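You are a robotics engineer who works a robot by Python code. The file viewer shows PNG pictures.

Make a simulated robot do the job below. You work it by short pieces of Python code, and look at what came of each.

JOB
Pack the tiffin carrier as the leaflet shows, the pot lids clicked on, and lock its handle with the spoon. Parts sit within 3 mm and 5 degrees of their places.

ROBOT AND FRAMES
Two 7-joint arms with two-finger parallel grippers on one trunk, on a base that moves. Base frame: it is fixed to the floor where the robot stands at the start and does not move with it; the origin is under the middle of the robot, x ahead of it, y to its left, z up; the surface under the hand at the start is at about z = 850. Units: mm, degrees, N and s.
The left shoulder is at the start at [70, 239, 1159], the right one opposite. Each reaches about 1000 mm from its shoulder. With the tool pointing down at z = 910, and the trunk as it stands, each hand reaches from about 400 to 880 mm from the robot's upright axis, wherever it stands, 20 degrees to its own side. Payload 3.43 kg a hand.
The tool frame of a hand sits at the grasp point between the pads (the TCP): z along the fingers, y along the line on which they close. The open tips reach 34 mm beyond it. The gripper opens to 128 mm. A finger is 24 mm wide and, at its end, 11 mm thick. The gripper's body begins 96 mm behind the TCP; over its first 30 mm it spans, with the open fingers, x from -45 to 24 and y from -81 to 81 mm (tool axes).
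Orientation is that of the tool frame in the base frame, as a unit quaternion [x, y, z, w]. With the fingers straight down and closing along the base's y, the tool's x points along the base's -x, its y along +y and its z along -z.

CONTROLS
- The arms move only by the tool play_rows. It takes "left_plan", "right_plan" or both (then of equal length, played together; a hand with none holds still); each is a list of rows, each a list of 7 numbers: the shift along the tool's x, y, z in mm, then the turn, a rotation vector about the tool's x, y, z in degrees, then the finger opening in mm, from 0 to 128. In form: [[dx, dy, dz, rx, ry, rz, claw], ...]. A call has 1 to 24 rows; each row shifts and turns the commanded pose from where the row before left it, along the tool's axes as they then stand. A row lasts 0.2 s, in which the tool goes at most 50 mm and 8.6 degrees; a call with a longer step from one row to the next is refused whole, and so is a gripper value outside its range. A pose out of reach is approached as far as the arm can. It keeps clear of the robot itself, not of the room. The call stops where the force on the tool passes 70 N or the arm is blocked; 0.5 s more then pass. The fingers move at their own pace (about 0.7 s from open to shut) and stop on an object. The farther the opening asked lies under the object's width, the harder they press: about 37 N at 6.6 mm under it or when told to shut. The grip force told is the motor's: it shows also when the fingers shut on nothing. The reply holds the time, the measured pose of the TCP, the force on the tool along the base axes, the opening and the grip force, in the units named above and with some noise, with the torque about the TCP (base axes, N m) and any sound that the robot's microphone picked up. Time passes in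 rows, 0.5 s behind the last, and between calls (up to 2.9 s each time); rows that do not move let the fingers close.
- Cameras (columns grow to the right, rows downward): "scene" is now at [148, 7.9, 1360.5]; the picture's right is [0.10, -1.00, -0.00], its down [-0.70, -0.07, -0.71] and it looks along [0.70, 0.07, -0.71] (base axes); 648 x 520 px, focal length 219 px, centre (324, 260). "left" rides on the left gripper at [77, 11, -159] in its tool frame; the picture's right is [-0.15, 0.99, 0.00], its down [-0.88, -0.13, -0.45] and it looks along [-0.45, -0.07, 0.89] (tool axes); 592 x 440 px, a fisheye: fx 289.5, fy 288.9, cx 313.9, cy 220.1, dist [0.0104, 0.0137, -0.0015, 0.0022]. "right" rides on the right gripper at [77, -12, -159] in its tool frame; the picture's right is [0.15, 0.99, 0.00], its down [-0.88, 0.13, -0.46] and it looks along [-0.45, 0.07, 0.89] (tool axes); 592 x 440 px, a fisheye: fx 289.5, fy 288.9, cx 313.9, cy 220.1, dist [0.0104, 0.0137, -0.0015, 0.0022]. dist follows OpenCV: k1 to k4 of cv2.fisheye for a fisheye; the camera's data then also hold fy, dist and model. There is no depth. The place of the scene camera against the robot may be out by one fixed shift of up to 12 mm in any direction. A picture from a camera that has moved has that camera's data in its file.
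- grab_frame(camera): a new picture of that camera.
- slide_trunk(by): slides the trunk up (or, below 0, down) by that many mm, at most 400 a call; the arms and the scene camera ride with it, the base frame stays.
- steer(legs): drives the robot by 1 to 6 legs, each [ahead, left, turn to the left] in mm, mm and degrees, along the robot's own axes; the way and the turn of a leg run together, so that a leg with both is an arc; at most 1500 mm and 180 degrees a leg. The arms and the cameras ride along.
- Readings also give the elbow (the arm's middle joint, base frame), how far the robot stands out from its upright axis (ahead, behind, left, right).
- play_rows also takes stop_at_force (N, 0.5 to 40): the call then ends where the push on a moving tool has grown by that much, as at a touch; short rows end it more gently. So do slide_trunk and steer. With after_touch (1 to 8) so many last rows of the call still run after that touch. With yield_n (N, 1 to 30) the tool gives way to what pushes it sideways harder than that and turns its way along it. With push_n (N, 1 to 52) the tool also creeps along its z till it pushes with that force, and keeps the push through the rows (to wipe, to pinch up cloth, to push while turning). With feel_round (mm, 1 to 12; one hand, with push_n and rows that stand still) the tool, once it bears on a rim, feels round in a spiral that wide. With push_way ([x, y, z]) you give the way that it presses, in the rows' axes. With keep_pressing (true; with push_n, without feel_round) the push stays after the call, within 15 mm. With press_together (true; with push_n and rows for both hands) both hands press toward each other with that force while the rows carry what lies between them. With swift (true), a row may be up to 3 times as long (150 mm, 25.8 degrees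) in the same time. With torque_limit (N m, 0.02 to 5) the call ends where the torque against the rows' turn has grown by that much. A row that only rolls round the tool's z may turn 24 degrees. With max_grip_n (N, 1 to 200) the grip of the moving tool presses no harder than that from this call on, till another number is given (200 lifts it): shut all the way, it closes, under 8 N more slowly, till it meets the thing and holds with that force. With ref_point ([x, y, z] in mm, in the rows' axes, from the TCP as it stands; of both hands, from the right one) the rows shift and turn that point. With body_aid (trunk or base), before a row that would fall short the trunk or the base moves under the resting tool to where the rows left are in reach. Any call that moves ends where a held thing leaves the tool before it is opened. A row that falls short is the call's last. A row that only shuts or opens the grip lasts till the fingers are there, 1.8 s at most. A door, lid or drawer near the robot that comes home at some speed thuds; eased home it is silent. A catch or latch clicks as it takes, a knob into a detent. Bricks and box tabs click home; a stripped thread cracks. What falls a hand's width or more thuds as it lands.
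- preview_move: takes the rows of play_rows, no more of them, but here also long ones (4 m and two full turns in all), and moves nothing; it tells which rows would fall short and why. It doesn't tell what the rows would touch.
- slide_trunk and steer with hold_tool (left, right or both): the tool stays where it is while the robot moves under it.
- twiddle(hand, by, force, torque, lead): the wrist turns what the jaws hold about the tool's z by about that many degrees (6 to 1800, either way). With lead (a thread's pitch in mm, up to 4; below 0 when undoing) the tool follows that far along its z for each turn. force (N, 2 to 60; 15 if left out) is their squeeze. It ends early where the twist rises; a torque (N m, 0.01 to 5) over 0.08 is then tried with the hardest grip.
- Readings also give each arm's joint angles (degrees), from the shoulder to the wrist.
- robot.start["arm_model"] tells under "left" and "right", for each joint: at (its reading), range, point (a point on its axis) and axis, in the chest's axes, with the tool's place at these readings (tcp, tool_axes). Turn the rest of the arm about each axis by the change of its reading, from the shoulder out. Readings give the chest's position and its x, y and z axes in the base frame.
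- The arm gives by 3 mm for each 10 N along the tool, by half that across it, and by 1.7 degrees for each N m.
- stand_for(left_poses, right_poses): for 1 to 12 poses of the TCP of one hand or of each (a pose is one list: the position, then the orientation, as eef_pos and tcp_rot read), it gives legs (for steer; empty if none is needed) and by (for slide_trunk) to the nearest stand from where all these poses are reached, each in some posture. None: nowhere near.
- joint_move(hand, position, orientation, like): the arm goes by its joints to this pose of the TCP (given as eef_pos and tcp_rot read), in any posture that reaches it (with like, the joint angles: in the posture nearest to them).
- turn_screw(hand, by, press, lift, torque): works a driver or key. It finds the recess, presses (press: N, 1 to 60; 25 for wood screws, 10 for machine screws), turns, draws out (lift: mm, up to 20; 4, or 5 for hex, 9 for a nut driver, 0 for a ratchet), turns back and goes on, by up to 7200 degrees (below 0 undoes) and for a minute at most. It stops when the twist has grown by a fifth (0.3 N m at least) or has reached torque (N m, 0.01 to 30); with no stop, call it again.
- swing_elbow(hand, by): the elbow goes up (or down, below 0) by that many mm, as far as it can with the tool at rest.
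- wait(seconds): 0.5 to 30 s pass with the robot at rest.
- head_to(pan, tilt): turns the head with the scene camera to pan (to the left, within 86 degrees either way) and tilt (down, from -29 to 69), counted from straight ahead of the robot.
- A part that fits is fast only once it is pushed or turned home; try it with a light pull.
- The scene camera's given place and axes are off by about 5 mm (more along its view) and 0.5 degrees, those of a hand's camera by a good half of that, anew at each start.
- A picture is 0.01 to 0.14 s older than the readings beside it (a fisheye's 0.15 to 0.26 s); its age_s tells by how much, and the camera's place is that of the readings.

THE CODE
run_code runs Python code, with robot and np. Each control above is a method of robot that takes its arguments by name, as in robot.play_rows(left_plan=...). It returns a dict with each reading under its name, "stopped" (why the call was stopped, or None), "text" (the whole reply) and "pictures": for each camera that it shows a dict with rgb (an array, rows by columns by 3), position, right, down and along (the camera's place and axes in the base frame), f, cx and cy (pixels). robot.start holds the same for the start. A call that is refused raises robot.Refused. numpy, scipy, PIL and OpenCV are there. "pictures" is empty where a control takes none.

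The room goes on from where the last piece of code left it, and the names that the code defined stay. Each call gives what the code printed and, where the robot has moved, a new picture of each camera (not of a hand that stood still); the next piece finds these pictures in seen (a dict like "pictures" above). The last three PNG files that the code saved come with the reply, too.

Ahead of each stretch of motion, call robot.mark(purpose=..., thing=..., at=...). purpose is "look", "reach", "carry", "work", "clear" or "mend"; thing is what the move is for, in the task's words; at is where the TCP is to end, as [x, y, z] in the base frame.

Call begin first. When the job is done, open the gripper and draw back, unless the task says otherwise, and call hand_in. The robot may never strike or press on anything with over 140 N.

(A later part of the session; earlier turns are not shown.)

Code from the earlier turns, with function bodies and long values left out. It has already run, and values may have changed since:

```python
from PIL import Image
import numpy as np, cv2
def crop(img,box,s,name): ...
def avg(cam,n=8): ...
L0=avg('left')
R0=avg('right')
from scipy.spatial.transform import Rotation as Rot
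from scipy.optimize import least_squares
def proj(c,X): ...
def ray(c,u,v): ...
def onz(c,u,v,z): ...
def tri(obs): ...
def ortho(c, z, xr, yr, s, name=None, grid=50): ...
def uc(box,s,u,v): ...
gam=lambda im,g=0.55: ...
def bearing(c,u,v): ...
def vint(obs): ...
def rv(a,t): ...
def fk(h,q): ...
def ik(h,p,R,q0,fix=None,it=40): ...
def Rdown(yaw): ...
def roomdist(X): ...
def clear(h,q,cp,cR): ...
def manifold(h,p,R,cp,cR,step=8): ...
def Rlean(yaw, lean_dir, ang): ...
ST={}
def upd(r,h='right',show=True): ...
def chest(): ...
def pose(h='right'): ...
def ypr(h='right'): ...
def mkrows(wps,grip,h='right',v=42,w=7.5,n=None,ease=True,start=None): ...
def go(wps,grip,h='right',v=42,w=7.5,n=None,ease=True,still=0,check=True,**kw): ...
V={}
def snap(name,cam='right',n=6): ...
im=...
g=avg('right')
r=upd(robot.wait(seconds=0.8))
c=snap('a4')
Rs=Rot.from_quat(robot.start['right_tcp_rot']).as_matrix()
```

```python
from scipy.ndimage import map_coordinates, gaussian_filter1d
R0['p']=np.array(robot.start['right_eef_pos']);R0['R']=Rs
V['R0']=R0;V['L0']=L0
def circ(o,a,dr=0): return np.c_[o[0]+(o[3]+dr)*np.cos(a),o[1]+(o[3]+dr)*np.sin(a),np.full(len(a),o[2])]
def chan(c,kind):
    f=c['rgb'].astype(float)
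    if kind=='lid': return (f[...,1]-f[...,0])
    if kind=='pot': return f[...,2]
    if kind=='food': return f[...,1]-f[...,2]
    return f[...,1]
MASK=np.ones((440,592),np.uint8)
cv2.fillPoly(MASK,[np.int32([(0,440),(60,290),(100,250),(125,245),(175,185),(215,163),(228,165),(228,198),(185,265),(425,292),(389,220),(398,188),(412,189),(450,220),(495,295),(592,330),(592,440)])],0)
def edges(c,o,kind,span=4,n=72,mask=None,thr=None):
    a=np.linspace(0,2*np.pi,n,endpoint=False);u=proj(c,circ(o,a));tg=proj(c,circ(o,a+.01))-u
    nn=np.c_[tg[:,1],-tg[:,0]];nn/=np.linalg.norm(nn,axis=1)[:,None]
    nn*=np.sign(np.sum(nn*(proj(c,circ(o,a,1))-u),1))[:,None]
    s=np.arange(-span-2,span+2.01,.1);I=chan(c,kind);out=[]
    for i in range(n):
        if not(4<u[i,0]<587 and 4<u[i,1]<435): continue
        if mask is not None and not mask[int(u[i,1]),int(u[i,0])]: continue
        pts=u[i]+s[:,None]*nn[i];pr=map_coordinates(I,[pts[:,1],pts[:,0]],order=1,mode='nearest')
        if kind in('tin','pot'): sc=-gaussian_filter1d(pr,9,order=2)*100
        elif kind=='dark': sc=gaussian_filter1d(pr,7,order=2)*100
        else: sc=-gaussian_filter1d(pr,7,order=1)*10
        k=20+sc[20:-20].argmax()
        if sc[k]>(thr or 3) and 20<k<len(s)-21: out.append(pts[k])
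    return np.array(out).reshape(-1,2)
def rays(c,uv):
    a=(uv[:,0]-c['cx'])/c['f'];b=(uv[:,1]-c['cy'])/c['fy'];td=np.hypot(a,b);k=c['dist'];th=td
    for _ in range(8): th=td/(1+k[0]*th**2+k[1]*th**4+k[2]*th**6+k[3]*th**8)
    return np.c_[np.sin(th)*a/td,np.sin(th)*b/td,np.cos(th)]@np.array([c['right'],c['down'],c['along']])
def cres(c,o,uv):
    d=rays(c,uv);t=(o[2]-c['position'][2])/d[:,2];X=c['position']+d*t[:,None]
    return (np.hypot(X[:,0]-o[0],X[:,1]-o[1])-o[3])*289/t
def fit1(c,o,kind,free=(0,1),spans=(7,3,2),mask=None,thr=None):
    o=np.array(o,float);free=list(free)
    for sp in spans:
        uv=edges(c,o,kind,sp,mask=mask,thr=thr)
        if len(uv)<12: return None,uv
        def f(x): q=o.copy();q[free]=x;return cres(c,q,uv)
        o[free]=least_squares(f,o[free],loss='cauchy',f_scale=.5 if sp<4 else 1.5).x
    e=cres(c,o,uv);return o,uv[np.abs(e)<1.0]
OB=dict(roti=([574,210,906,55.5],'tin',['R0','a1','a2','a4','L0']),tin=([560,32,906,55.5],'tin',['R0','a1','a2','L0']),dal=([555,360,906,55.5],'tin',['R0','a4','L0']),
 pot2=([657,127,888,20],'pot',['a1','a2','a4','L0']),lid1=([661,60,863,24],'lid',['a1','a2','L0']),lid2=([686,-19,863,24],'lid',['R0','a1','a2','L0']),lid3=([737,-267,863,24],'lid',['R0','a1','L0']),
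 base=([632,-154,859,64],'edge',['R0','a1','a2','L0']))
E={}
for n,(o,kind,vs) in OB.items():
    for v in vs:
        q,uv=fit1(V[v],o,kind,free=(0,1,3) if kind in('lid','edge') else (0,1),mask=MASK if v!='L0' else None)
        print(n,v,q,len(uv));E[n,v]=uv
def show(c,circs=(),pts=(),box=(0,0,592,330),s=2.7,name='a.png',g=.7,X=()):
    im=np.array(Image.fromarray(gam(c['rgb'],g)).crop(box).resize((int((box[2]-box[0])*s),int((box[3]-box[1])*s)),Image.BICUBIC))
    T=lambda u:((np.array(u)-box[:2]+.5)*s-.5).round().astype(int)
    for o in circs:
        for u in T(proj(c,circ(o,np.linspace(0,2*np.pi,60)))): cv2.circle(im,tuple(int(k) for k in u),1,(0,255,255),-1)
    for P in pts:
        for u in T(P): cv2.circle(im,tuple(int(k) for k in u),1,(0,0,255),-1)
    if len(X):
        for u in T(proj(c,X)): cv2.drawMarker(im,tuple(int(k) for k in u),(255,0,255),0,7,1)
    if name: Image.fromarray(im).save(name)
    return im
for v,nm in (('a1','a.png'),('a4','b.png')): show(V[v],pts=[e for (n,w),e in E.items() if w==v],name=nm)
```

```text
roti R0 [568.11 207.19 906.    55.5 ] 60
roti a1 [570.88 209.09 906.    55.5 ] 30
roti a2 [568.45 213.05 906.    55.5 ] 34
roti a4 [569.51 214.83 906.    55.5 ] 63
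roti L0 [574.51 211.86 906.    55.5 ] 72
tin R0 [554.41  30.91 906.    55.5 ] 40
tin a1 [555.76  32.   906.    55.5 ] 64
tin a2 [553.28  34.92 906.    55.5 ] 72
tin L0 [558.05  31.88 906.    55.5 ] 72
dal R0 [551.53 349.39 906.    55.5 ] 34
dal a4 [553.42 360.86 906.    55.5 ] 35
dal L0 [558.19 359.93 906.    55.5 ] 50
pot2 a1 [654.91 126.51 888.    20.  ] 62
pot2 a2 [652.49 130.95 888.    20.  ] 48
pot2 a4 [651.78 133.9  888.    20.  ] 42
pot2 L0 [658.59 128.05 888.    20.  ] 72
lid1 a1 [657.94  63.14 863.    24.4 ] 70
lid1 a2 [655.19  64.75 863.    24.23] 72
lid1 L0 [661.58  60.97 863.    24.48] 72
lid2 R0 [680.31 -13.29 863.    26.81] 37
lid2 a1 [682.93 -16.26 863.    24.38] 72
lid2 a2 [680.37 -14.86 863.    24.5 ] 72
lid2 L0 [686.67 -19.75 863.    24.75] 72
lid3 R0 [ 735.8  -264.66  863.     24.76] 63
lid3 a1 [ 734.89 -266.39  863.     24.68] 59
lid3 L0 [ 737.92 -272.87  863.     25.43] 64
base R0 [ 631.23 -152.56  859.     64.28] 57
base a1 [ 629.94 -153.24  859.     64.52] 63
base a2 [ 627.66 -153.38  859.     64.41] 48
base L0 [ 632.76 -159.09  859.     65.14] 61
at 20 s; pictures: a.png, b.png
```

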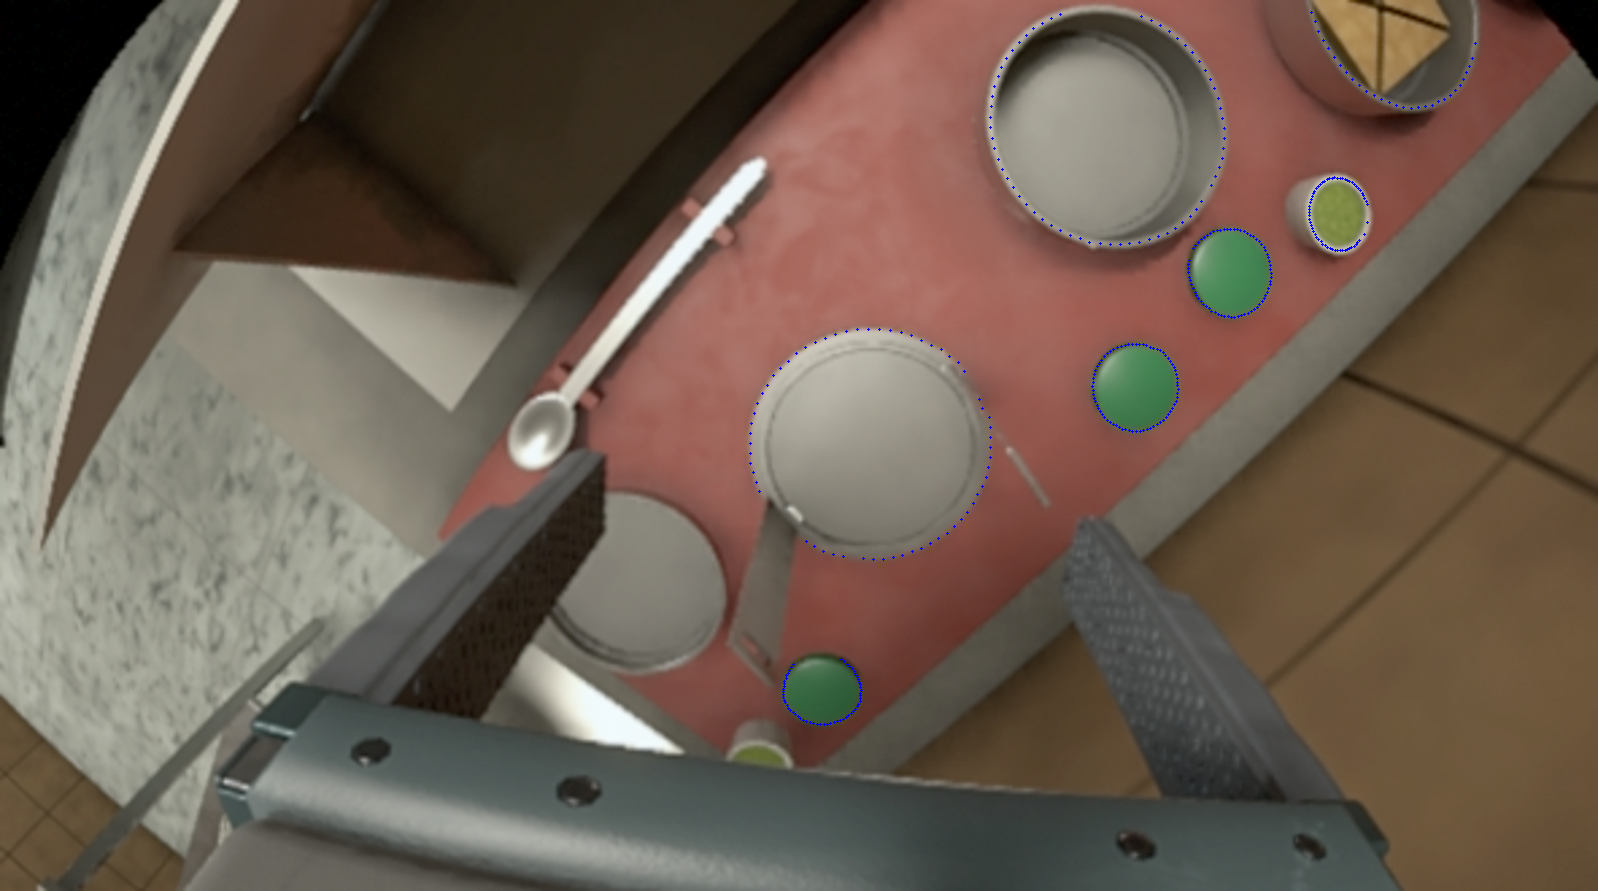

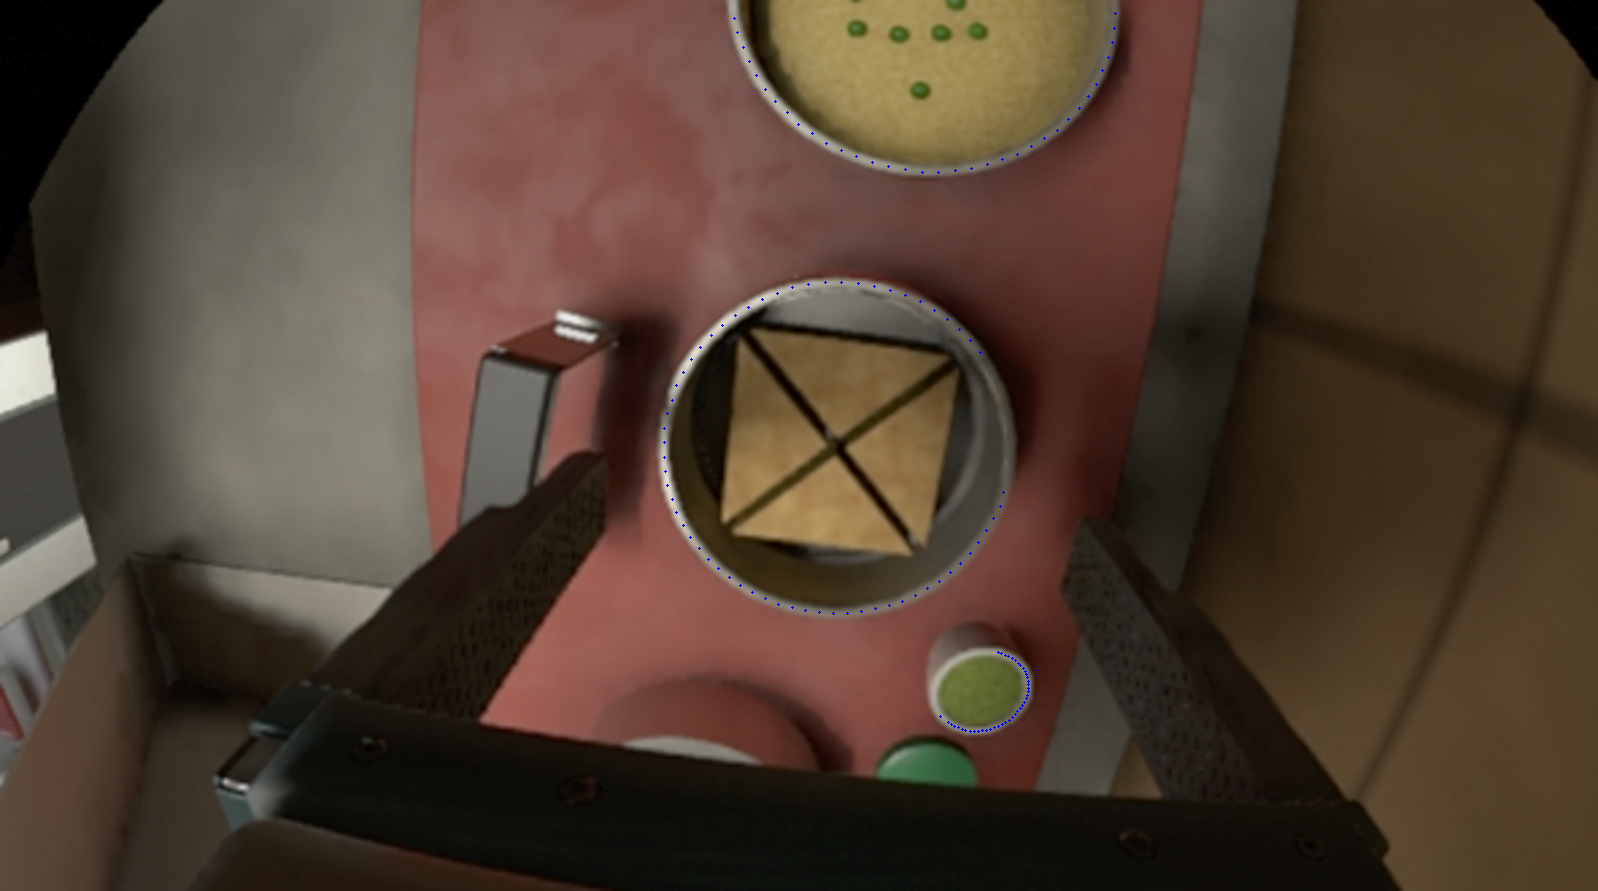

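```python
def CR(c): return np.array([c['right'],c['down'],c['along']]).T
def ortho_(M): u,_,vt=np.linalg.svd(M);return u@vt
def withpose(c,p,M):
    d=dict(c);d['position']=p;d['right'],d['down'],d['along']=M.T;return d
def corr(c,e):
    M=ortho_(CR(c));return withpose(c,c['position']+M@e[:3],M@Rot.from_rotvec(np.radians(e[3:6])).as_matrix())
TC0=np.array([79.,-10,-158.8]);RC0=ortho_(np.mean([V[n]['R'].T@CR(V[n]) for n in ['R0','a1','a2','a4']],0))
def fromtcp(c): return withpose(c,c['p']+c['R']@TC0,c['R']@RC0)
FC=np.array([[12,-64,34],[-12,-64,34],[12,64,34],[-12,64,34.]]);FU=np.array([[224.1,167.5],[223.9,196.0],[399.3,191.3],[391.7,219.4]])
def bundle(mode,names,E,OB,fing=True,pv=0):
    views=sorted({v for (n,v) in E if n in names})
    x0=np.r_[np.zeros(12),np.concatenate([OB[n][0] for n in names]),np.zeros(6*len(views) if pv else 0)]
    def cams(x):
        C={}
        for i,v in enumerate(views):
            c=V[v]
            c=corr(c,x[6:12]) if v[0]=='L' else corr(fromtcp(c) if mode=='B' else c,x[:6])
            if pv: k=12+4*len(names)+6*i;c=corr(c,x[k:k+6])
            C[v]=c
        return C
    def f(x,det=False):
        C=cams(x);out={}
        for (n,v),uv in E.items():
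            if n in names and len(uv): i=12+4*names.index(n);out[n,v]=cres(C[v],x[i:i+4],uv)
        if det: return out
        pri=[x[:3]/3,x[3:6]/.4,x[6:9]/3,x[9:12]/.4]
        if pv: pri.append((x[12+4*len(names):].reshape(-1,6)/[pv,pv,pv,pv/6,pv/6,pv/6]).ravel())
        if fing: pri.append((proj(corr(withpose(R0,TC0,RC0),x[:6]),FC)-FU).ravel()*fing)
        return np.concatenate(list(out.values())+pri)
    s=least_squares(f,x0,loss='soft_l1',f_scale=.5);d=f(s.x,True)
    print(mode,'rms',np.sqrt(np.mean(np.concatenate(list(d.values()))**2)).round(3),'eR',s.x[:6],'eL',s.x[6:12],'fing',(proj(corr(withpose(R0,TC0,RC0),s.x[:6]),FC)-FU).ravel())
    O={n:s.x[12+4*i:16+4*i] for i,n in enumerate(names)}
    for n in names: print('   ',n,O[n])
    return s.x,O,cams(s.x)
E.pop(('lid2','R0'),None)
names=list(OB)
xA,OA,CA=bundle('A',names,E,OB,fing=0)
for (n,v) in list(E):
    q,uv=fit1(CA[v],OA[n],OB[n][1],free=(0,1,3),spans=(3,2),mask=MASK if v!='L0' else None);E[n,v]=uv
xA,OA,CA=bundle('A',names,E,OB,fing=0)
xB,OB_,CB=bundle('B',names,E,OB,fing=0)
xA,OA,CA=bundle('A',names,E,OB,fing=1)
```

```text
A rms 0.402 eR [ -6.32   5.94 -28.28  -0.03   0.98   0.36] eL [  2.41   0.14 -27.24  -0.38   0.73   0.04] fing [13.64  0.89 12.5  -0.41 -7.59 -1.96 -6.92 -4.7 ]
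    roti [565.64 220.68 930.51  56.12]
    tin [550.05  39.98 927.01  56.51]
    dal [548.71 367.88 933.72  55.83]
    pot2 [651.04 137.41 911.1   19.72]
    lid1 [653.37  70.94 888.69  24.61]
    lid2 [679.02  -9.48 887.98  24.78]
    lid3 [ 732.55 -263.06  885.06   24.95]
    base [ 625.93 -148.85  882.58   65.1 ]
A rms 0.414 eR [ -7.34   5.1  -29.19  -0.04   1.11   0.48] eL [  2.89  -0.1  -28.13  -0.36   0.78   0.09] fing [14.36  2.18 13.24  0.78 -7.42 -1.05 -6.71 -3.92]
    roti [565.08 221.72 931.15  56.14]
    tin [549.45  40.87 926.94  56.59]
    dal [547.99 367.64 937.47  54.94]
    pot2 [650.42 138.32 911.9   19.61]
    lid1 [652.89  71.86 889.17  24.62]
    lid2 [678.57  -8.68 888.22  24.81]
    lid3 [ 732.38 -263.13  884.1    25.  ]
    base [ 625.42 -148.43  882.03   65.27]
B rms 0.357 eR [-7.92 -0.79 -7.97  0.01  0.95  0.26] eL [ 0.59 -6.01 -7.77 -0.11  0.54 -0.14] fing [9.17 5.05 8.15 6.13 2.06 4.37 1.66 3.54]
    roti [566.54 217.36 908.45  56.19]
    tin [551.26  35.93 906.26  56.57]
    dal [548.91 363.2  914.31  54.89]
    pot2 [652.5  134.02 888.46  19.67]
    lid1 [654.69  67.03 867.44  24.65]
    lid2 [680.31 -13.56 867.05  24.83]
    lid3 [ 732.6  -265.9   866.26   24.79]
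    base [ 626.69 -152.44  863.51   64.86]
A rms 0.427 eR [ -7.1    2.46 -20.18   0.05   1.06   0.39] eL [  2.49  -2.88 -19.    -0.23   0.71   0.01] fing [11.6   3.85 10.54  3.44 -4.23  1.6  -3.94 -0.43]
    roti [565.46 220.43 922.03  56.05]
    tin [549.98  39.79 918.22  56.5 ]
    dal [548.33 366.2  927.97  54.88]
    pot2 [650.78 137.24 902.66  19.58]
    lid1 [653.23  70.82 879.97  24.59]
    lid2 [678.95  -9.61 879.04  24.76]
    lid3 [ 732.44 -263.15  876.02   24.91]
    base [ 625.84 -148.98  873.68   65.09]
at 20 s; pictures: none, as the robot has not moved
```

```python
TY=dict(roti='tin',tin='tin',dal='tin',pot2='pot',lid1='lid',lid2='lid',lid3='lid',base='base')
def rob(e,s=.4): return np.sign(e)*s*np.sqrt(np.log1p((e/s)**2))
def intr(c,k):
    d=dict(c);d['f']=c['f']*(1+k[0]/100);d['fy']=c['fy']*(1+k[0]/100);d['cx']=c['cx']+k[1];d['cy']=c['cy']+k[2];d['dist']=c['dist']+np.array([k[3]/100,0,0,0]);return d
def bundle2(mode,E,pv=1.,fing=1.,ki=1.,verbose=True):
    names=sorted({n for n,v in E});views=sorted({v for n,v in E});tys=sorted({TY[n] for n in names})
    P=dict(eR=np.zeros(6),eL=np.zeros(6),kR=np.zeros(4),kL=np.zeros(4))
    for n in names:P[n]=np.array(OB[n][0][:2],float);P['T'+TY[n]]=np.array(OB[n][0][2:],float)
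    for v in views:P['v'+v]=np.zeros(6)
    keys=list(P);ix=np.cumsum([0]+[len(P[k]) for k in keys])
    un=lambda x:{k:x[ix[i]:ix[i+1]] for i,k in enumerate(keys)}
    def cams(Q):
        C={}
        for v in views:
            c=V[v];c=intr(corr(c,Q['eL']),Q['kL']) if v[0]=='L' else intr(corr(fromtcp(c) if mode=='B' else c,Q['eR']),Q['kR'])
            C[v]=corr(c,Q['v'+v])
        return C
    fr=lambda Q:(proj(intr(corr(withpose(R0,TC0,RC0),Q['eR']),Q['kR']),FC)-FU).ravel()
    def f(x,det=False):
        Q=un(x);C=cams(Q);out={(n,v):cres(C[v],np.r_[Q[n],Q['T'+TY[n]]],uv) for (n,v),uv in E.items() if len(uv)}
        if det:return out
        sg=np.array([2.5]*3+[.3]*3)
        pri=[Q['eR']/sg,Q['eL']/sg,Q['kR']/ki,Q['kL']/ki,fr(Q)*fing]+[Q['v'+v]/(pv*np.array([1,1,1,.15,.15,.15])) for v in views]
        return np.concatenate([rob(e)/.6 for e in out.values()]+pri)
    s=least_squares(f,np.concatenate([P[k] for k in keys]));Q=un(s.x);d=f(s.x,True)
    print(mode,'cost',round(s.cost,1),'rms',np.sqrt(np.mean(np.concatenate(list(d.values()))**2)).round(3),'fing',fr(Q))
    if verbose: print('  '+'; '.join(f'{k}{Q[k]}' for k in keys)); print({k:round(float(np.sqrt(np.mean(e**2))),2) for k,e in d.items() if np.sqrt(np.mean(e**2))>.35})
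    return Q,cams(Q)
QA,CA=bundle2('A',E);QB,CB=bundle2('B',E)
_=bundle2('A',E,ki=.01);_=bundle2('B',E,ki=.01)
```

```text
A cost 145.0 rms 0.403 fing [ 0.36 -0.71 -0.35  1.39 -0.26 -0.32 -0.79  0.16]
  eR[-0.8   1.94 -0.98  0.02  0.31  0.05]; eL[-1.09 -1.81  0.84  0.09  0.28 -0.18]; kR[ 0.57  0.07 -0.32 -0.56]; kL[ 0.25 -0.19  0.27  0.25]; base[ 630.23 -151.33]; Tbase[864.44  63.54]; dal[554.88 358.53]; Ttin[906.06  55.46]; lid1[657.7   63.64]; Tlid[867.12  24.14]; lid2[682.83 -15.4 ]; lid3[ 734.68 -262.74]; pot2[656.07 129.85]; Tpot[886.22  19.36]; roti[571.58 212.3 ]; tin[556.49  33.48]; vL0[-0.17 -0.29  0.13  0.02  0.07 -0.04]; vR0[-0.11 -0.55 -0.23  0.   -0.02  0.17]; va1[ 0.23 -0.57 -0.45  0.18  0.06 -0.11]; va2[ 0.74  0.55 -0.18 -0.02  0.05  0.06]; va4[ 0.28  0.23  0.41 -0.1   0.1  -0.07]
{('tin', 'R0'): 0.39, ('dal', 'R0'): 1.44, ('dal', 'L0'): 0.55, ('lid2', 'a1'): 0.39, ('lid2', 'a2'): 0.41, ('lid3', 'R0'): 0.55, ('lid3', 'L0'): 0.49, ('base', 'R0'): 0.38}
B cost 144.5 rms 0.406 fing [ 0.36 -0.67 -0.32  1.46 -0.11 -0.44 -0.62  0.06]
  eR[-0.85  1.88 -0.96 -0.01  0.31  0.11]; eL[-1.04 -1.14  0.98  0.07  0.26 -0.13]; kR[ 0.63  0.1  -0.26 -0.58]; kL[ 0.25 -0.09  0.4   0.22]; base[ 630.91 -152.38]; Tbase[863.52  63.7 ]; dal[555.92 358.96]; Ttin[905.11  55.62]; lid1[658.76  63.14]; Tlid[866.11  24.21]; lid2[683.87 -16.15]; lid3[ 735.52 -264.24]; pot2[657.26 129.59]; Tpot[885.14  19.41]; roti[572.61 212.37]; tin[557.25  33.06]; vL0[-0.17 -0.18  0.16  0.02  0.07 -0.03]; vR0[-0.08 -0.18 -0.52 -0.08 -0.01  0.15]; va1[ 0.37 -0.2  -0.45  0.14  0.08 -0.14]; va2[ 0.18 -0.14  0.93  0.08  0.05  0.04]; va4[ 0.26  0.33 -0.31 -0.1   0.03  0.02]
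{('tin', 'R0'): 0.39, ('dal', 'R0'): 1.45, ('dal', 'L0'): 0.56, ('lid2', 'a1'): 0.4, ('lid2', 'a2'): 0.41, ('lid3', 'R0'): 0.55, ('lid3', 'L0'): 0.48, ('base', 'R0'): 0.38}
A cost 148.1 rms 0.409 fing [ 0.54 -0.66 -0.15  1.42 -0.35 -0.38 -0.87  0.07]
  eR[-0.87  2.17 -0.2   0.    0.3   0.08]; eL[-0.63 -2.47  1.64  0.06  0.28 -0.15]; kR[-0.  0. -0. -0.]; kL[ 0. -0.  0.  0.]; base[ 629.8  -151.24]; Tbase[865.01  63.68]; dal[554.79 358.69]; Ttin[906.38  55.49]; lid1[657.36  63.99]; Tlid[868.06  24.13]; lid2[682.46 -15.  ]; lid3[ 734.28 -262.94]; pot2[655.9  130.12]; Tpot[886.77  19.35]; roti[571.47 212.51]; tin[556.24  33.79]; vL0[-0.1  -0.4   0.26  0.01  0.07 -0.04]; vR0[-0.16 -0.56  0.16 -0.01 -0.01  0.17]; va1[ 0.05 -0.23 -0.96  0.19  0.06 -0.11]; va2[ 0.72  0.43 -0.15 -0.03  0.03  0.07]; va4[ 0.26  0.16  0.4  -0.1   0.1  -0.07]
{('tin', 'R0'): 0.37, ('dal', 'R0'): 1.44, ('dal', 'L0'): 0.59, ('lid1', 'a1'): 0.35, ('lid2', 'a1'): 0.41, ('lid2', 'a2'): 0.42, ('lid3', 'R0'): 0.57, ('lid3', 'L0'): 0.52, ('base', 'R0'): 0.39}
B cost 147.7 rms 0.411 fing [ 0.54 -0.63 -0.11  1.47 -0.21 -0.5  -0.71 -0.03]
  eR[-0.9   2.11 -0.06 -0.02  0.29  0.13]; eL[-0.56 -1.87  1.72  0.05  0.24 -0.11]; kR[ 0.  0. -0. -0.]; kL[ 0. -0.  0.  0.]; base[ 630.49 -152.34]; Tbase[864.09  63.86]; dal[555.84 359.17]; Ttin[905.4   55.65]; lid1[658.41  63.5 ]; Tlid[867.08  24.2 ]; lid2[683.49 -15.75]; lid3[ 735.17 -264.53]; pot2[657.08 129.86]; Tpot[885.69  19.41]; roti[572.47 212.59]; tin[556.98  33.35]; vL0[-0.09 -0.3   0.27  0.01  0.06 -0.03]; vR0[-0.11 -0.18 -0.1  -0.09 -0.01  0.15]; va1[ 0.17  0.17 -0.96  0.16  0.08 -0.15]; va2[ 0.15 -0.26  0.97  0.06  0.04  0.05]; va4[ 0.24  0.24 -0.34 -0.1   0.02  0.03]
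{('tin', 'R0'): 0.37, ('dal', 'R0'): 1.45, ('dal', 'L0'): 0.59, ('lid1', 'a1'): 0.36, ('lid2', 'a1'): 0.41, ('lid2', 'a2'): 0.42, ('lid3', 'R0'): 0.58, ('lid3', 'L0'): 0.52, ('base', 'R0'): 0.4}
at 20 s; pictures: none, as the robot has not moved
```

```python
eR=np.array([-0.9,2.1,-0.1,0,0.3,0.1]);eL=np.array([-0.6,-2.1,1.7,0.05,0.26,-0.13])
def cB(c): return corr(fromtcp(c),eR)
def cA(c): return corr(c,eR)
def cT(c): return corr(withpose(c,TC0,RC0),eR)   # camera in tool frame
def tcpA(c): # TCP as implied by the camera's given place
    R=ortho_(CR(c))@RC0.T; return c['position']-R@TC0,R
def yprR(R): return Rot.from_matrix(R@np.diag([-1.,1,-1])).as_euler('zyx',degrees=True).round(2)
def rep(c):
    p,R=tcpA(c);print('  A-tcp',p,yprR(R),' B-tcp',c['p'],yprR(c['R']))
r=go([((572.3,212.6,918),-82)],126,v=25)
c=snap('b1');rep(c)
o,uv=fit1(cB(c),[572.3,212.6,905.5,55.5],'tin',free=(0,1,2),mask=MASK);print(o,len(uv),c['R'].T@(o[:3]-c['p']))
show(cB(c),[o],[uv])
```

```text
t=21.9 stop=None pos=[571.1, 212.3, 920.0] ypr=[-82.4   0.2  -0.2] F=[0.6, 0.6, 0.1] M=[-0.01, 0.03, 0.0] w=128.0 gf=0.0
   q=[63.5, -18.3, -98.7, 45.6, -108.7, 72.9, -29.0] elbow=[420.3, -75.4, 1266.5] clr=92 leaflet seg1 base=[-1.0, -1.5, -0.2] chest=[6.6, 1.2, 1448.3] ["right joints allow a turn about the tool's z of: [200.0, -140.0]"]
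  A-tcp [570.44 211.16 919.83] [-82.23   0.2   -0.08]  B-tcp [571.1 212.3 920. ] [-82.38   0.15  -0.17]
[571.6  213.2  907.86  55.5 ] 53 [ 0.86  0.65 12.14]
at 22 s; pictures: scene, right, a.png
```

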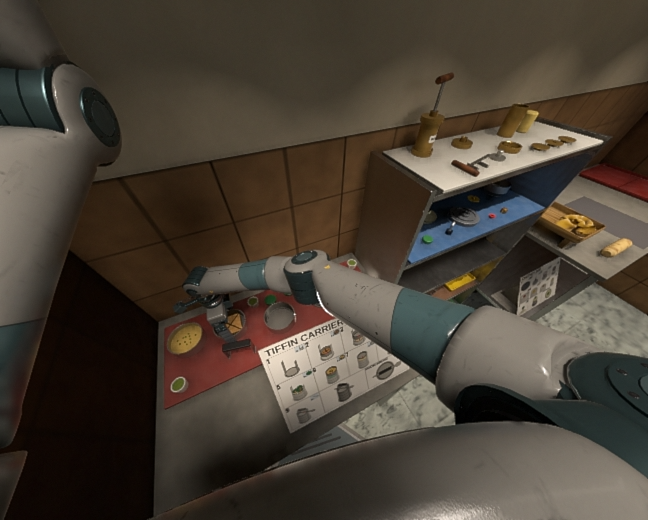

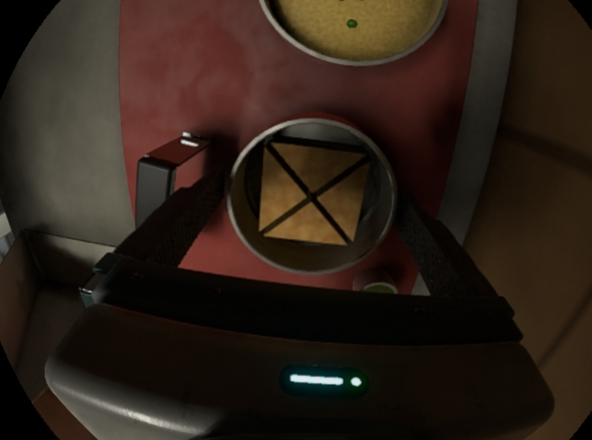

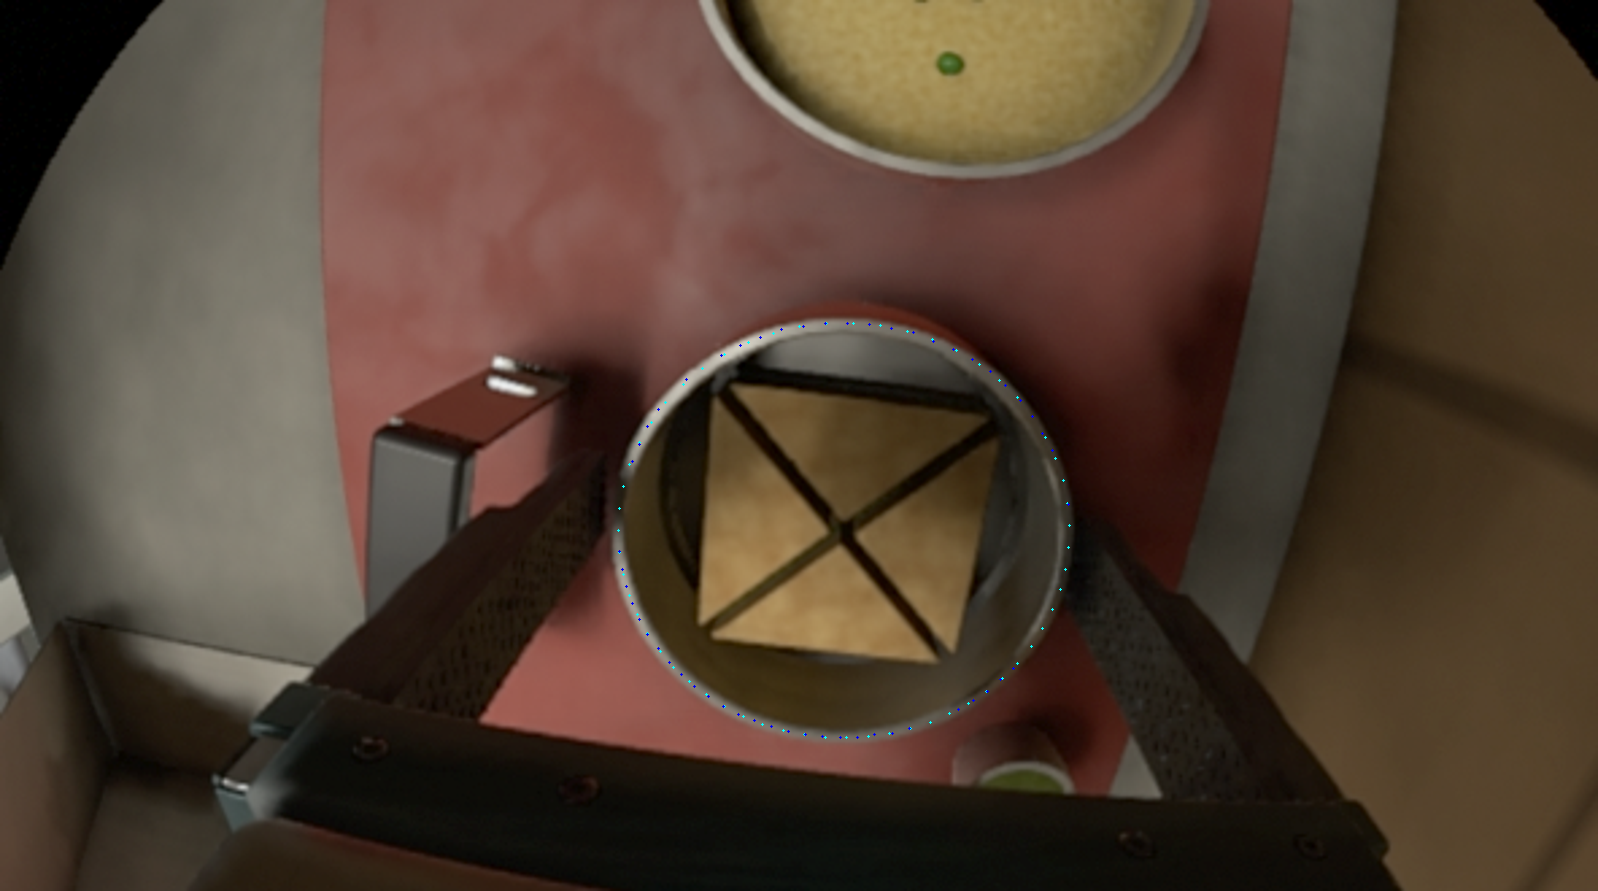

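```python
def grip(w,h='right',**kw): return upd(robot.play_rows(**{h+'_plan':[[0,0,0,0,0,0,w]]},**kw),h)
r=grip(104)
c=snap('b2');rep(c)
o,uv=fit1(cB(c),[571.6,213.2,907.5,55.5],'tin',free=(0,1,2),mask=MASK);print(o,len(uv),c['R'].T@(o[:3]-c['p']))
assert 108<ST['right_grip_width']<118
robot.mark(purpose="carry",thing="roti tin",at=[631,-152,923])
r=go([((572,208,985),-82),((603,40,1098),-87),((631,-152,1102),-90)],104,v=36,still=2)
c=snap('b3');rep(c)
show(cB(c),[[630.5,-152.3,864,63.8]])
```

```text
t=22.4 stop=None pos=[571.3, 212.1, 920.1] ypr=[-82.4   0.2  -0.2] F=[1.7, 2.2, 0.4] M=[0.08, 0.05, -0.05] w=113.4 gf=34.9
   q=[63.5, -18.3, -98.6, 45.6, -108.7, 73.0, -29.1] elbow=[423.6, -77.1, 1267.2] clr=92 leaflet seg1 base=[-1.0, -1.5, -0.2] chest=[6.7, 1.4, 1448.4] ["right joints allow a turn about the tool's z of: [200.0, -140.0]"]
    right_mean force: [0.91, 0.63, 0.93]
  A-tcp [570.7  211.02 919.94] [-82.24   0.24  -0.09]  B-tcp [571.3 212.1 920.1] [-82.38   0.15  -0.17]
[570.27 212.35 905.16  55.5 ] 51 [ 0.42 -0.94 14.94]
t=26.9 stop=None pos=[636.3, -152.0, 1102.2] ypr=[-89.7   0.2  -0. ] F=[0.1, -0.2, -1.9] M=[-0.03, 0.03, 0.0] w=113.4 gf=35.1
   q=[79.4, 31.1, -90.2, 93.2, -99.6, 84.7, -27.8] elbow=[445.7, -431.6, 1376.2] clr=38 shelf seg1 base=[-1.0, -1.5, -0.2] chest=[7.1, -0.7, 1448.5] ["right joints allow a turn about the tool's z of: [200.0, -140.0]"]
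    right_mean force: [0.28, -0.1, -2.07]
  A-tcp [ 633.04 -152.15 1101.66] [-89.73   0.23   0.07]  B-tcp [ 636.3 -152.  1102.2] [-89.68   0.16  -0.  ]
at 27 s; pictures: scene, right, left, a.png
```

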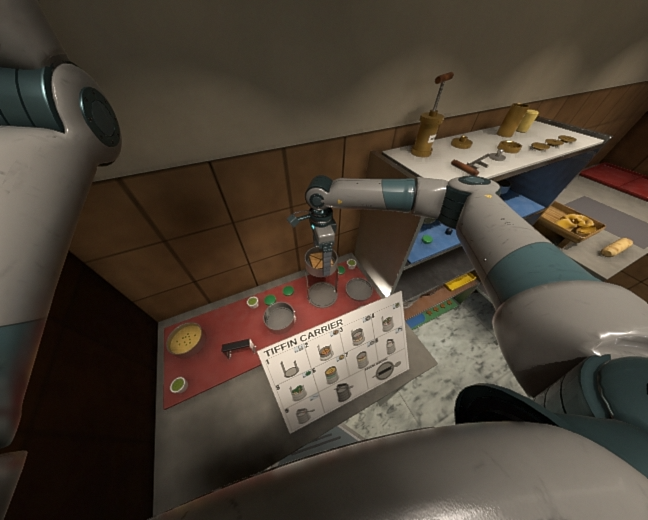

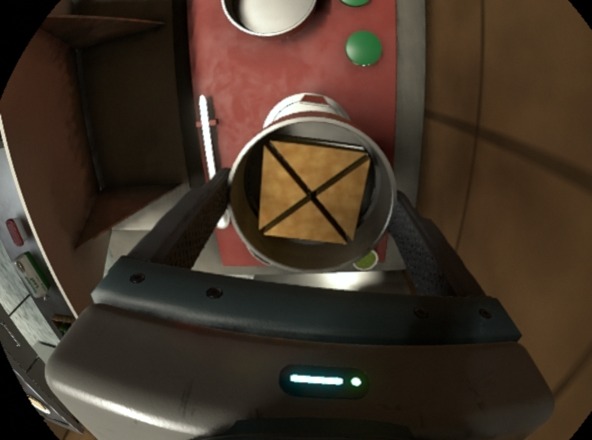

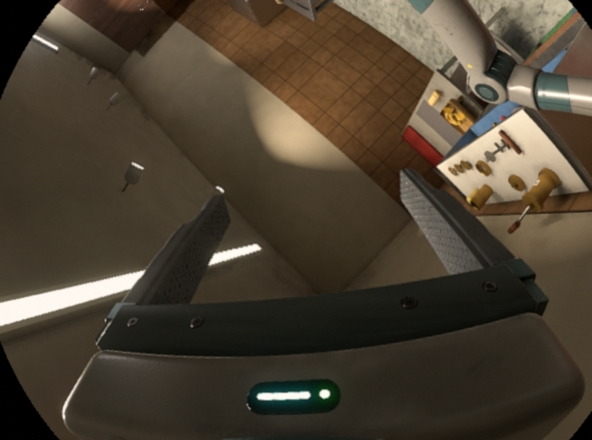

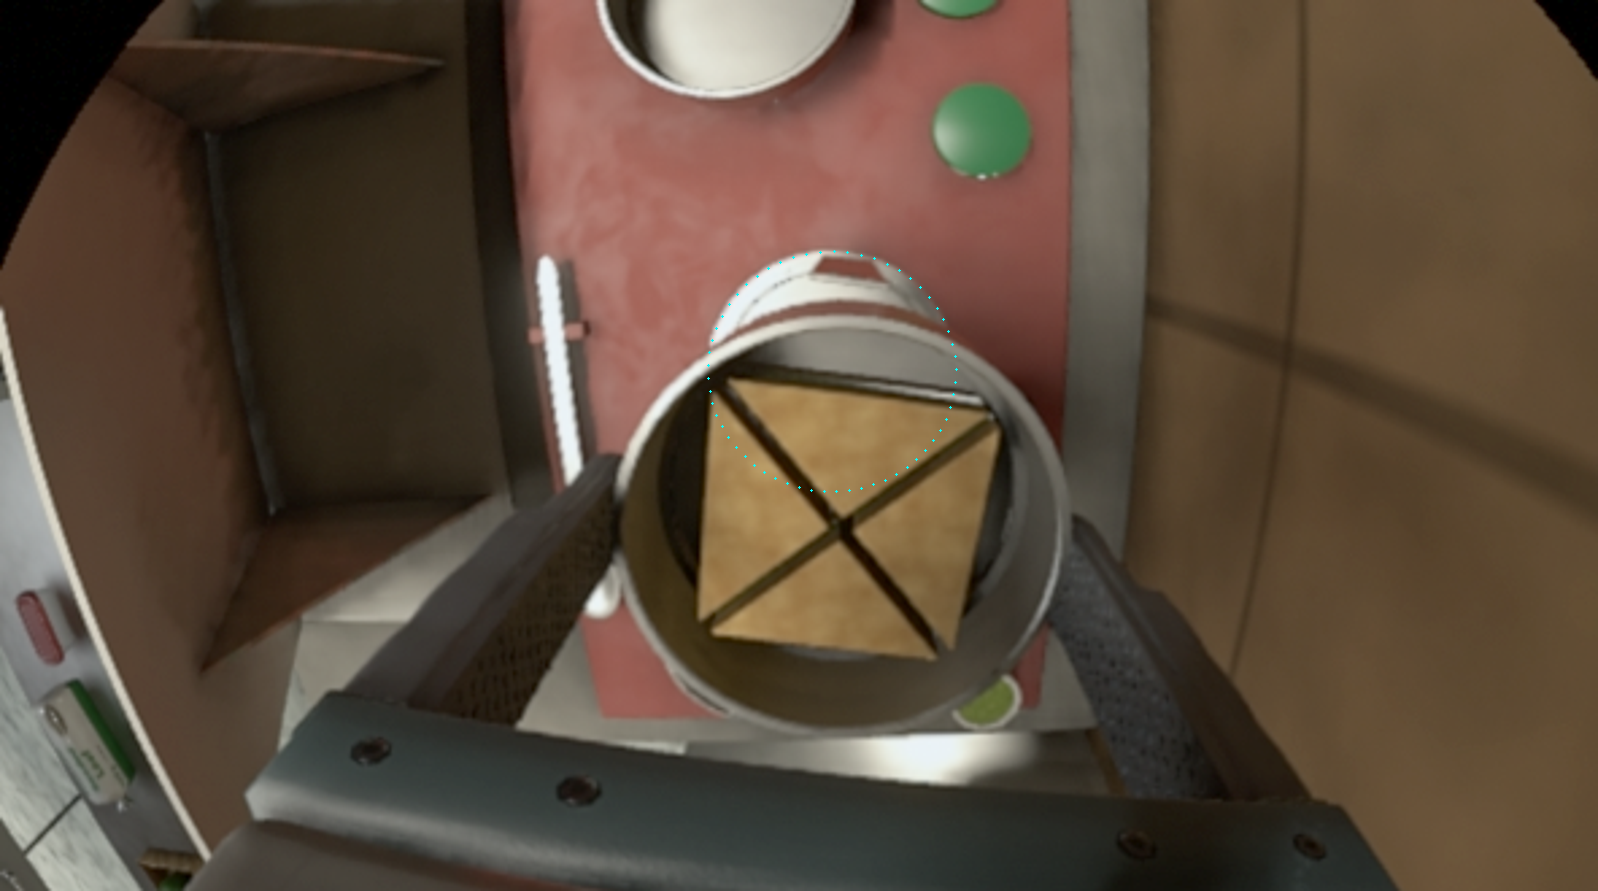

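```python
c=V['b3']
o,uv=fit1(cT(c),[0,0,14,55.5],'tin',free=(0,1,2));print('tin in tool',o,len(uv))
m=np.ones((440,592),np.uint8);cv2.fillPoly(m,[proj(cT(c),circ([0,0,14,63],np.linspace(0,6.3,50))).astype(np.int32)],0)
for f in (cA,cB):
    for n,k,oo in (('base','edge',[630.5,-152.3,864,63.8]),('lid2','lid',[683.5,-15.7,867,24.2]),('tin','tin',[557,33.4,905.5,55.6])):
        q,uv=fit1(f(c),oo,k,mask=m);print(f.__name__,n,q,len(uv))
X=[[630.5+a,-152.3+b,z] for a in(-12.5,12.5) for b in (-59,59) for z in (1018,862)]
ims=[show(cB(c),box=(285,85,345,125),s=14,name=None,X=X),show(cB(V['a1']),box=(345,152,405,192),s=14,name=None,X=X)]
im2=[show(cB(V['a1']),box=(250,220,310,260),s=14,name=None,X=X),show(corr(L0,eL),box=(125,183,185,223),s=14,name=None,X=X)]
Image.fromarray(np.vstack([np.hstack(ims),np.hstack(im2)])).save('a.png')
show(cB(V['a1']),box=(270,112,380,215),s=12,name='b.png',g=1.2,X=X)
```

```text
tin in tool [ 1.33  0.44 13.27 55.5 ] 47
cA base [ 626.49 -151.66  864.     63.8 ] 24
cA lid2 [679.4 -15.9 867.   24.2] 72
cA tin [553.27  32.63 905.5   55.6 ] 29
cB base [ 630.02 -151.83  864.     63.8 ] 24
cB lid2 [682.86 -15.97 867.    24.2 ] 72
cB tin [556.52  32.48 905.5   55.6 ] 29
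at 27 s; pictures: a.png, b.png
```

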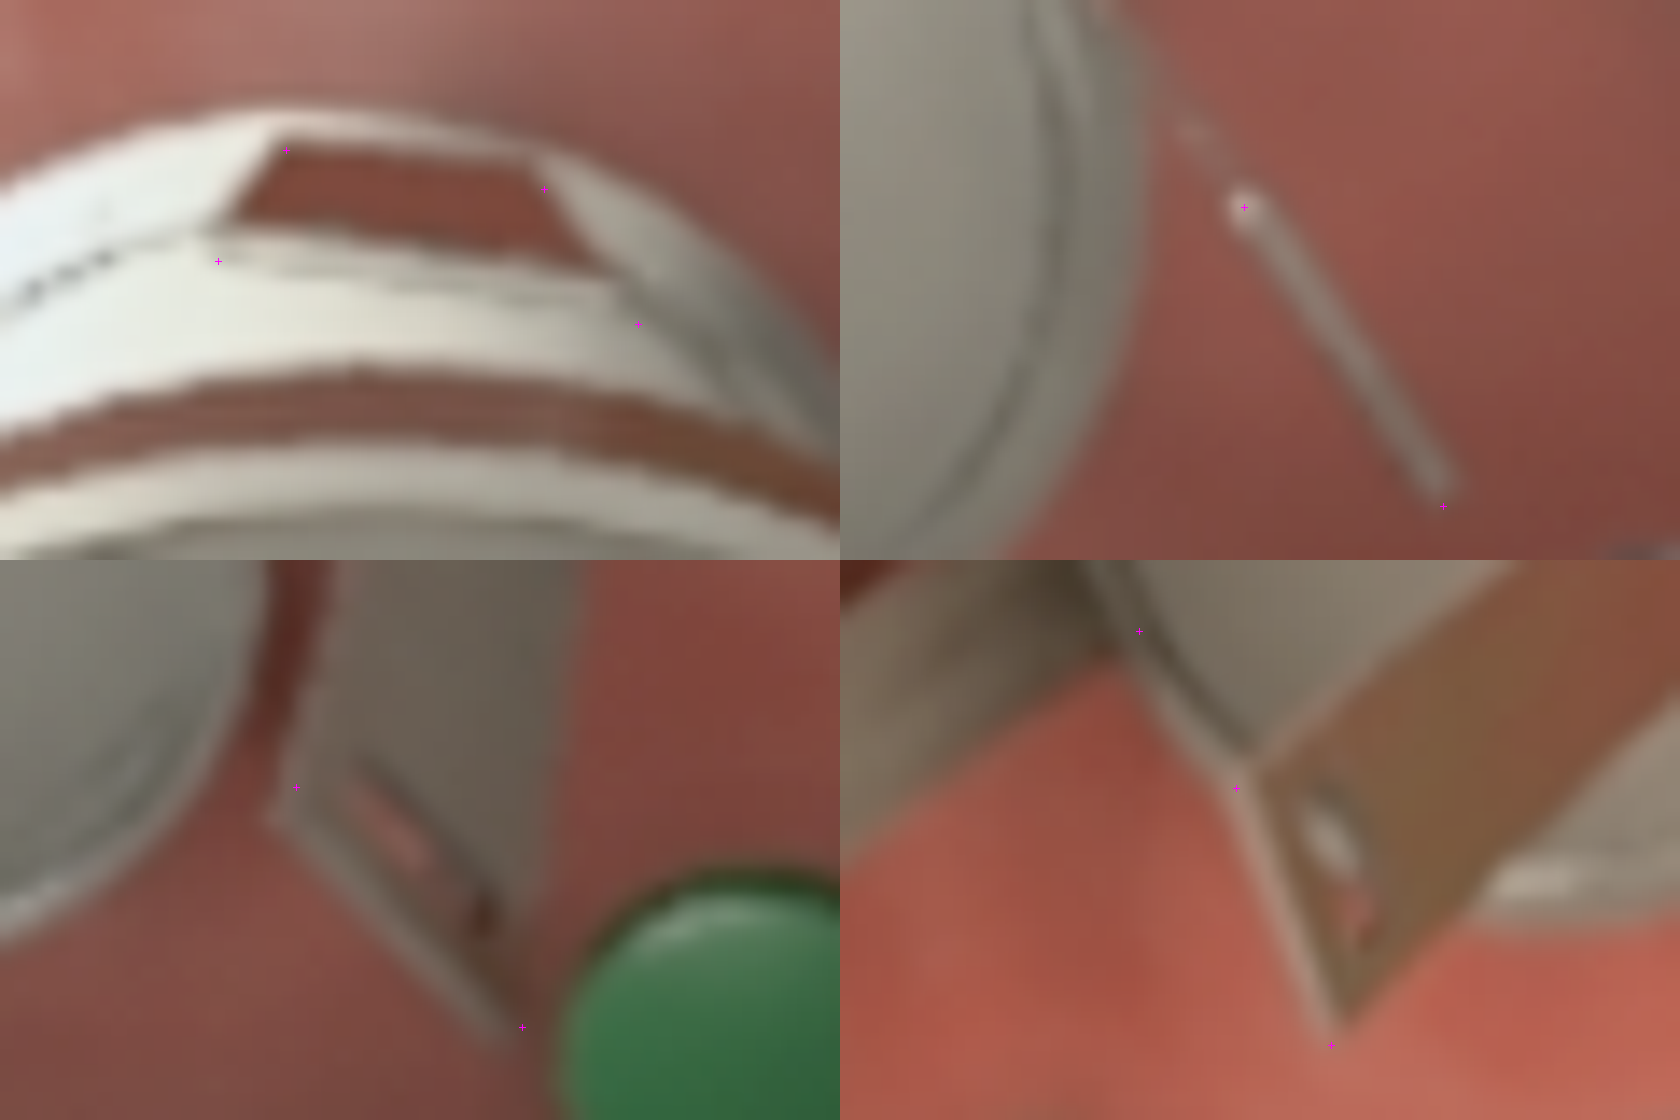

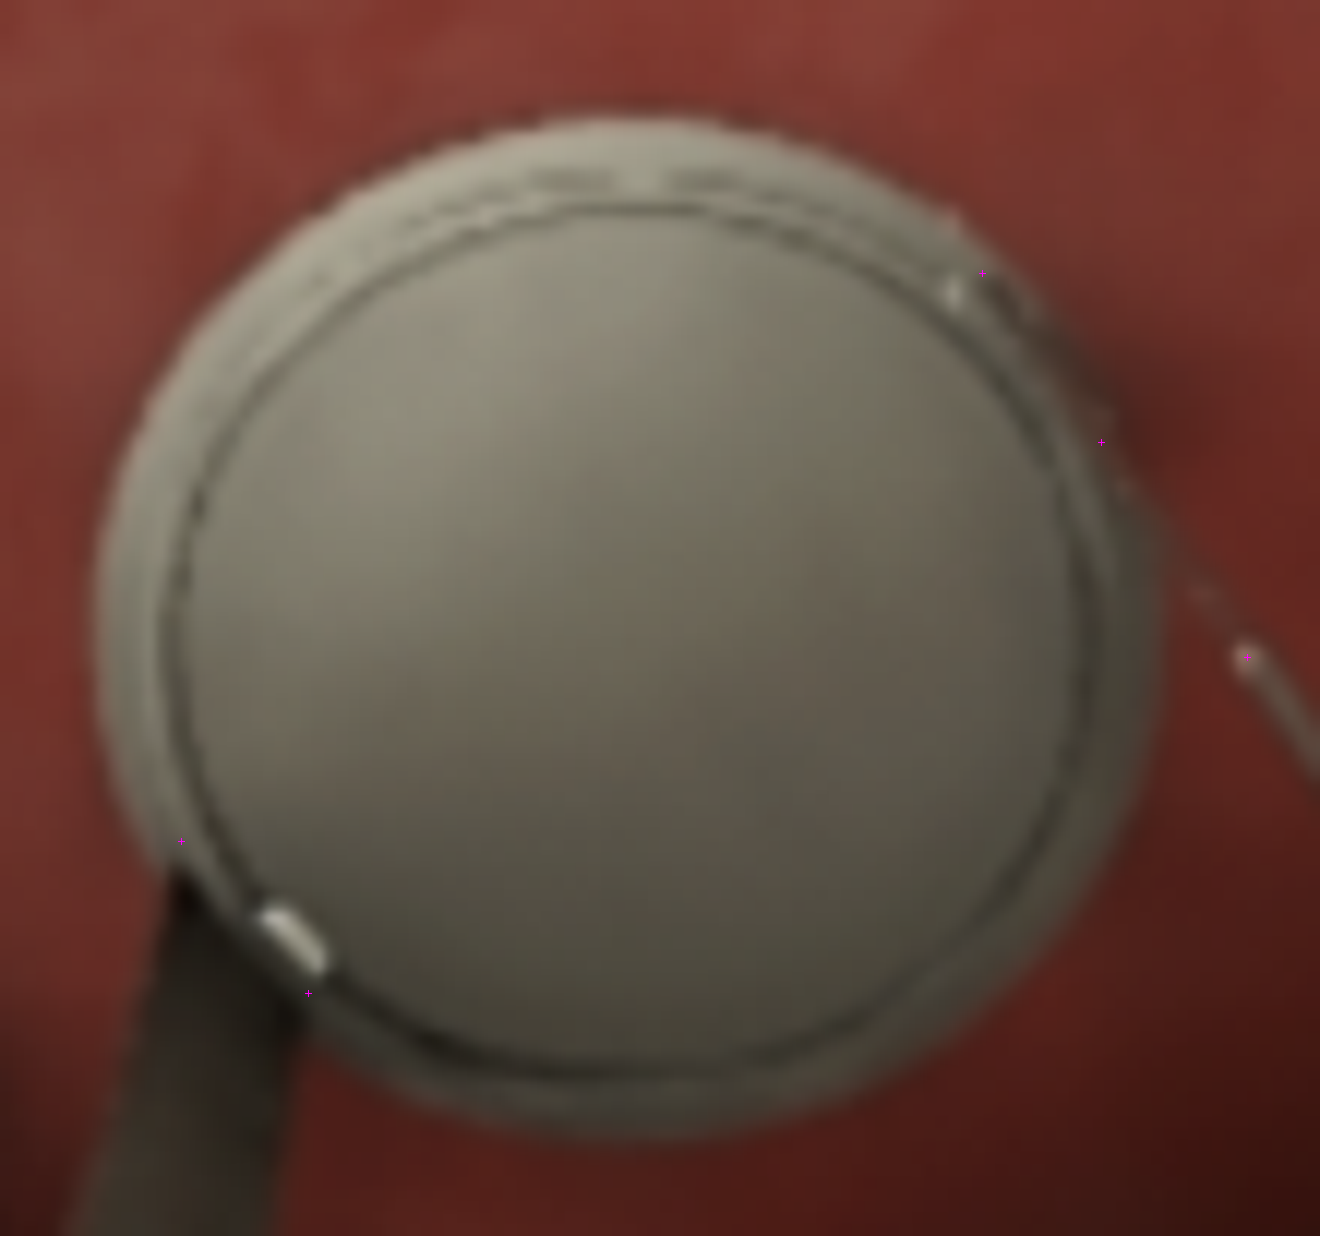

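```python
FR=np.array([630.3,-152.3])
r=go([((630.3,-153.3,1087),-90),((630.3,-153.3,1062),-90)],104,v=12,stop_at_force=4)
c=snap('b4');rep(c)
show(cB(c),[[*FR,864,63.8]],box=(215,70,415,290),s=5,X=X)
```

```text
t=29.1 stop=None pos=[629.8, -154.0, 1062.5] ypr=[-90.2   0.   -0. ] F=[-0.4, -0.5, -1.1] M=[0.01, -0.02, -0.03] w=113.4 gf=35.2
   q=[76.1, 31.3, -91.5, 92.7, -102.5, 81.8, -27.4] elbow=[442.1, -435.7, 1351.6] clr=35 shelf seg1 base=[-1.0, -1.5, -0.2] chest=[7.1, -0.9, 1448.5] ["right joints allow a turn about the tool's z of: [210.0, -140.0]"]
  A-tcp [ 628.15 -155.46 1061.46] [-90.07   0.13   0.16]  B-tcp [ 629.8 -154.  1062.5] [-90.16   0.    -0.  ]
at 29 s; pictures: scene, right, a.png
```

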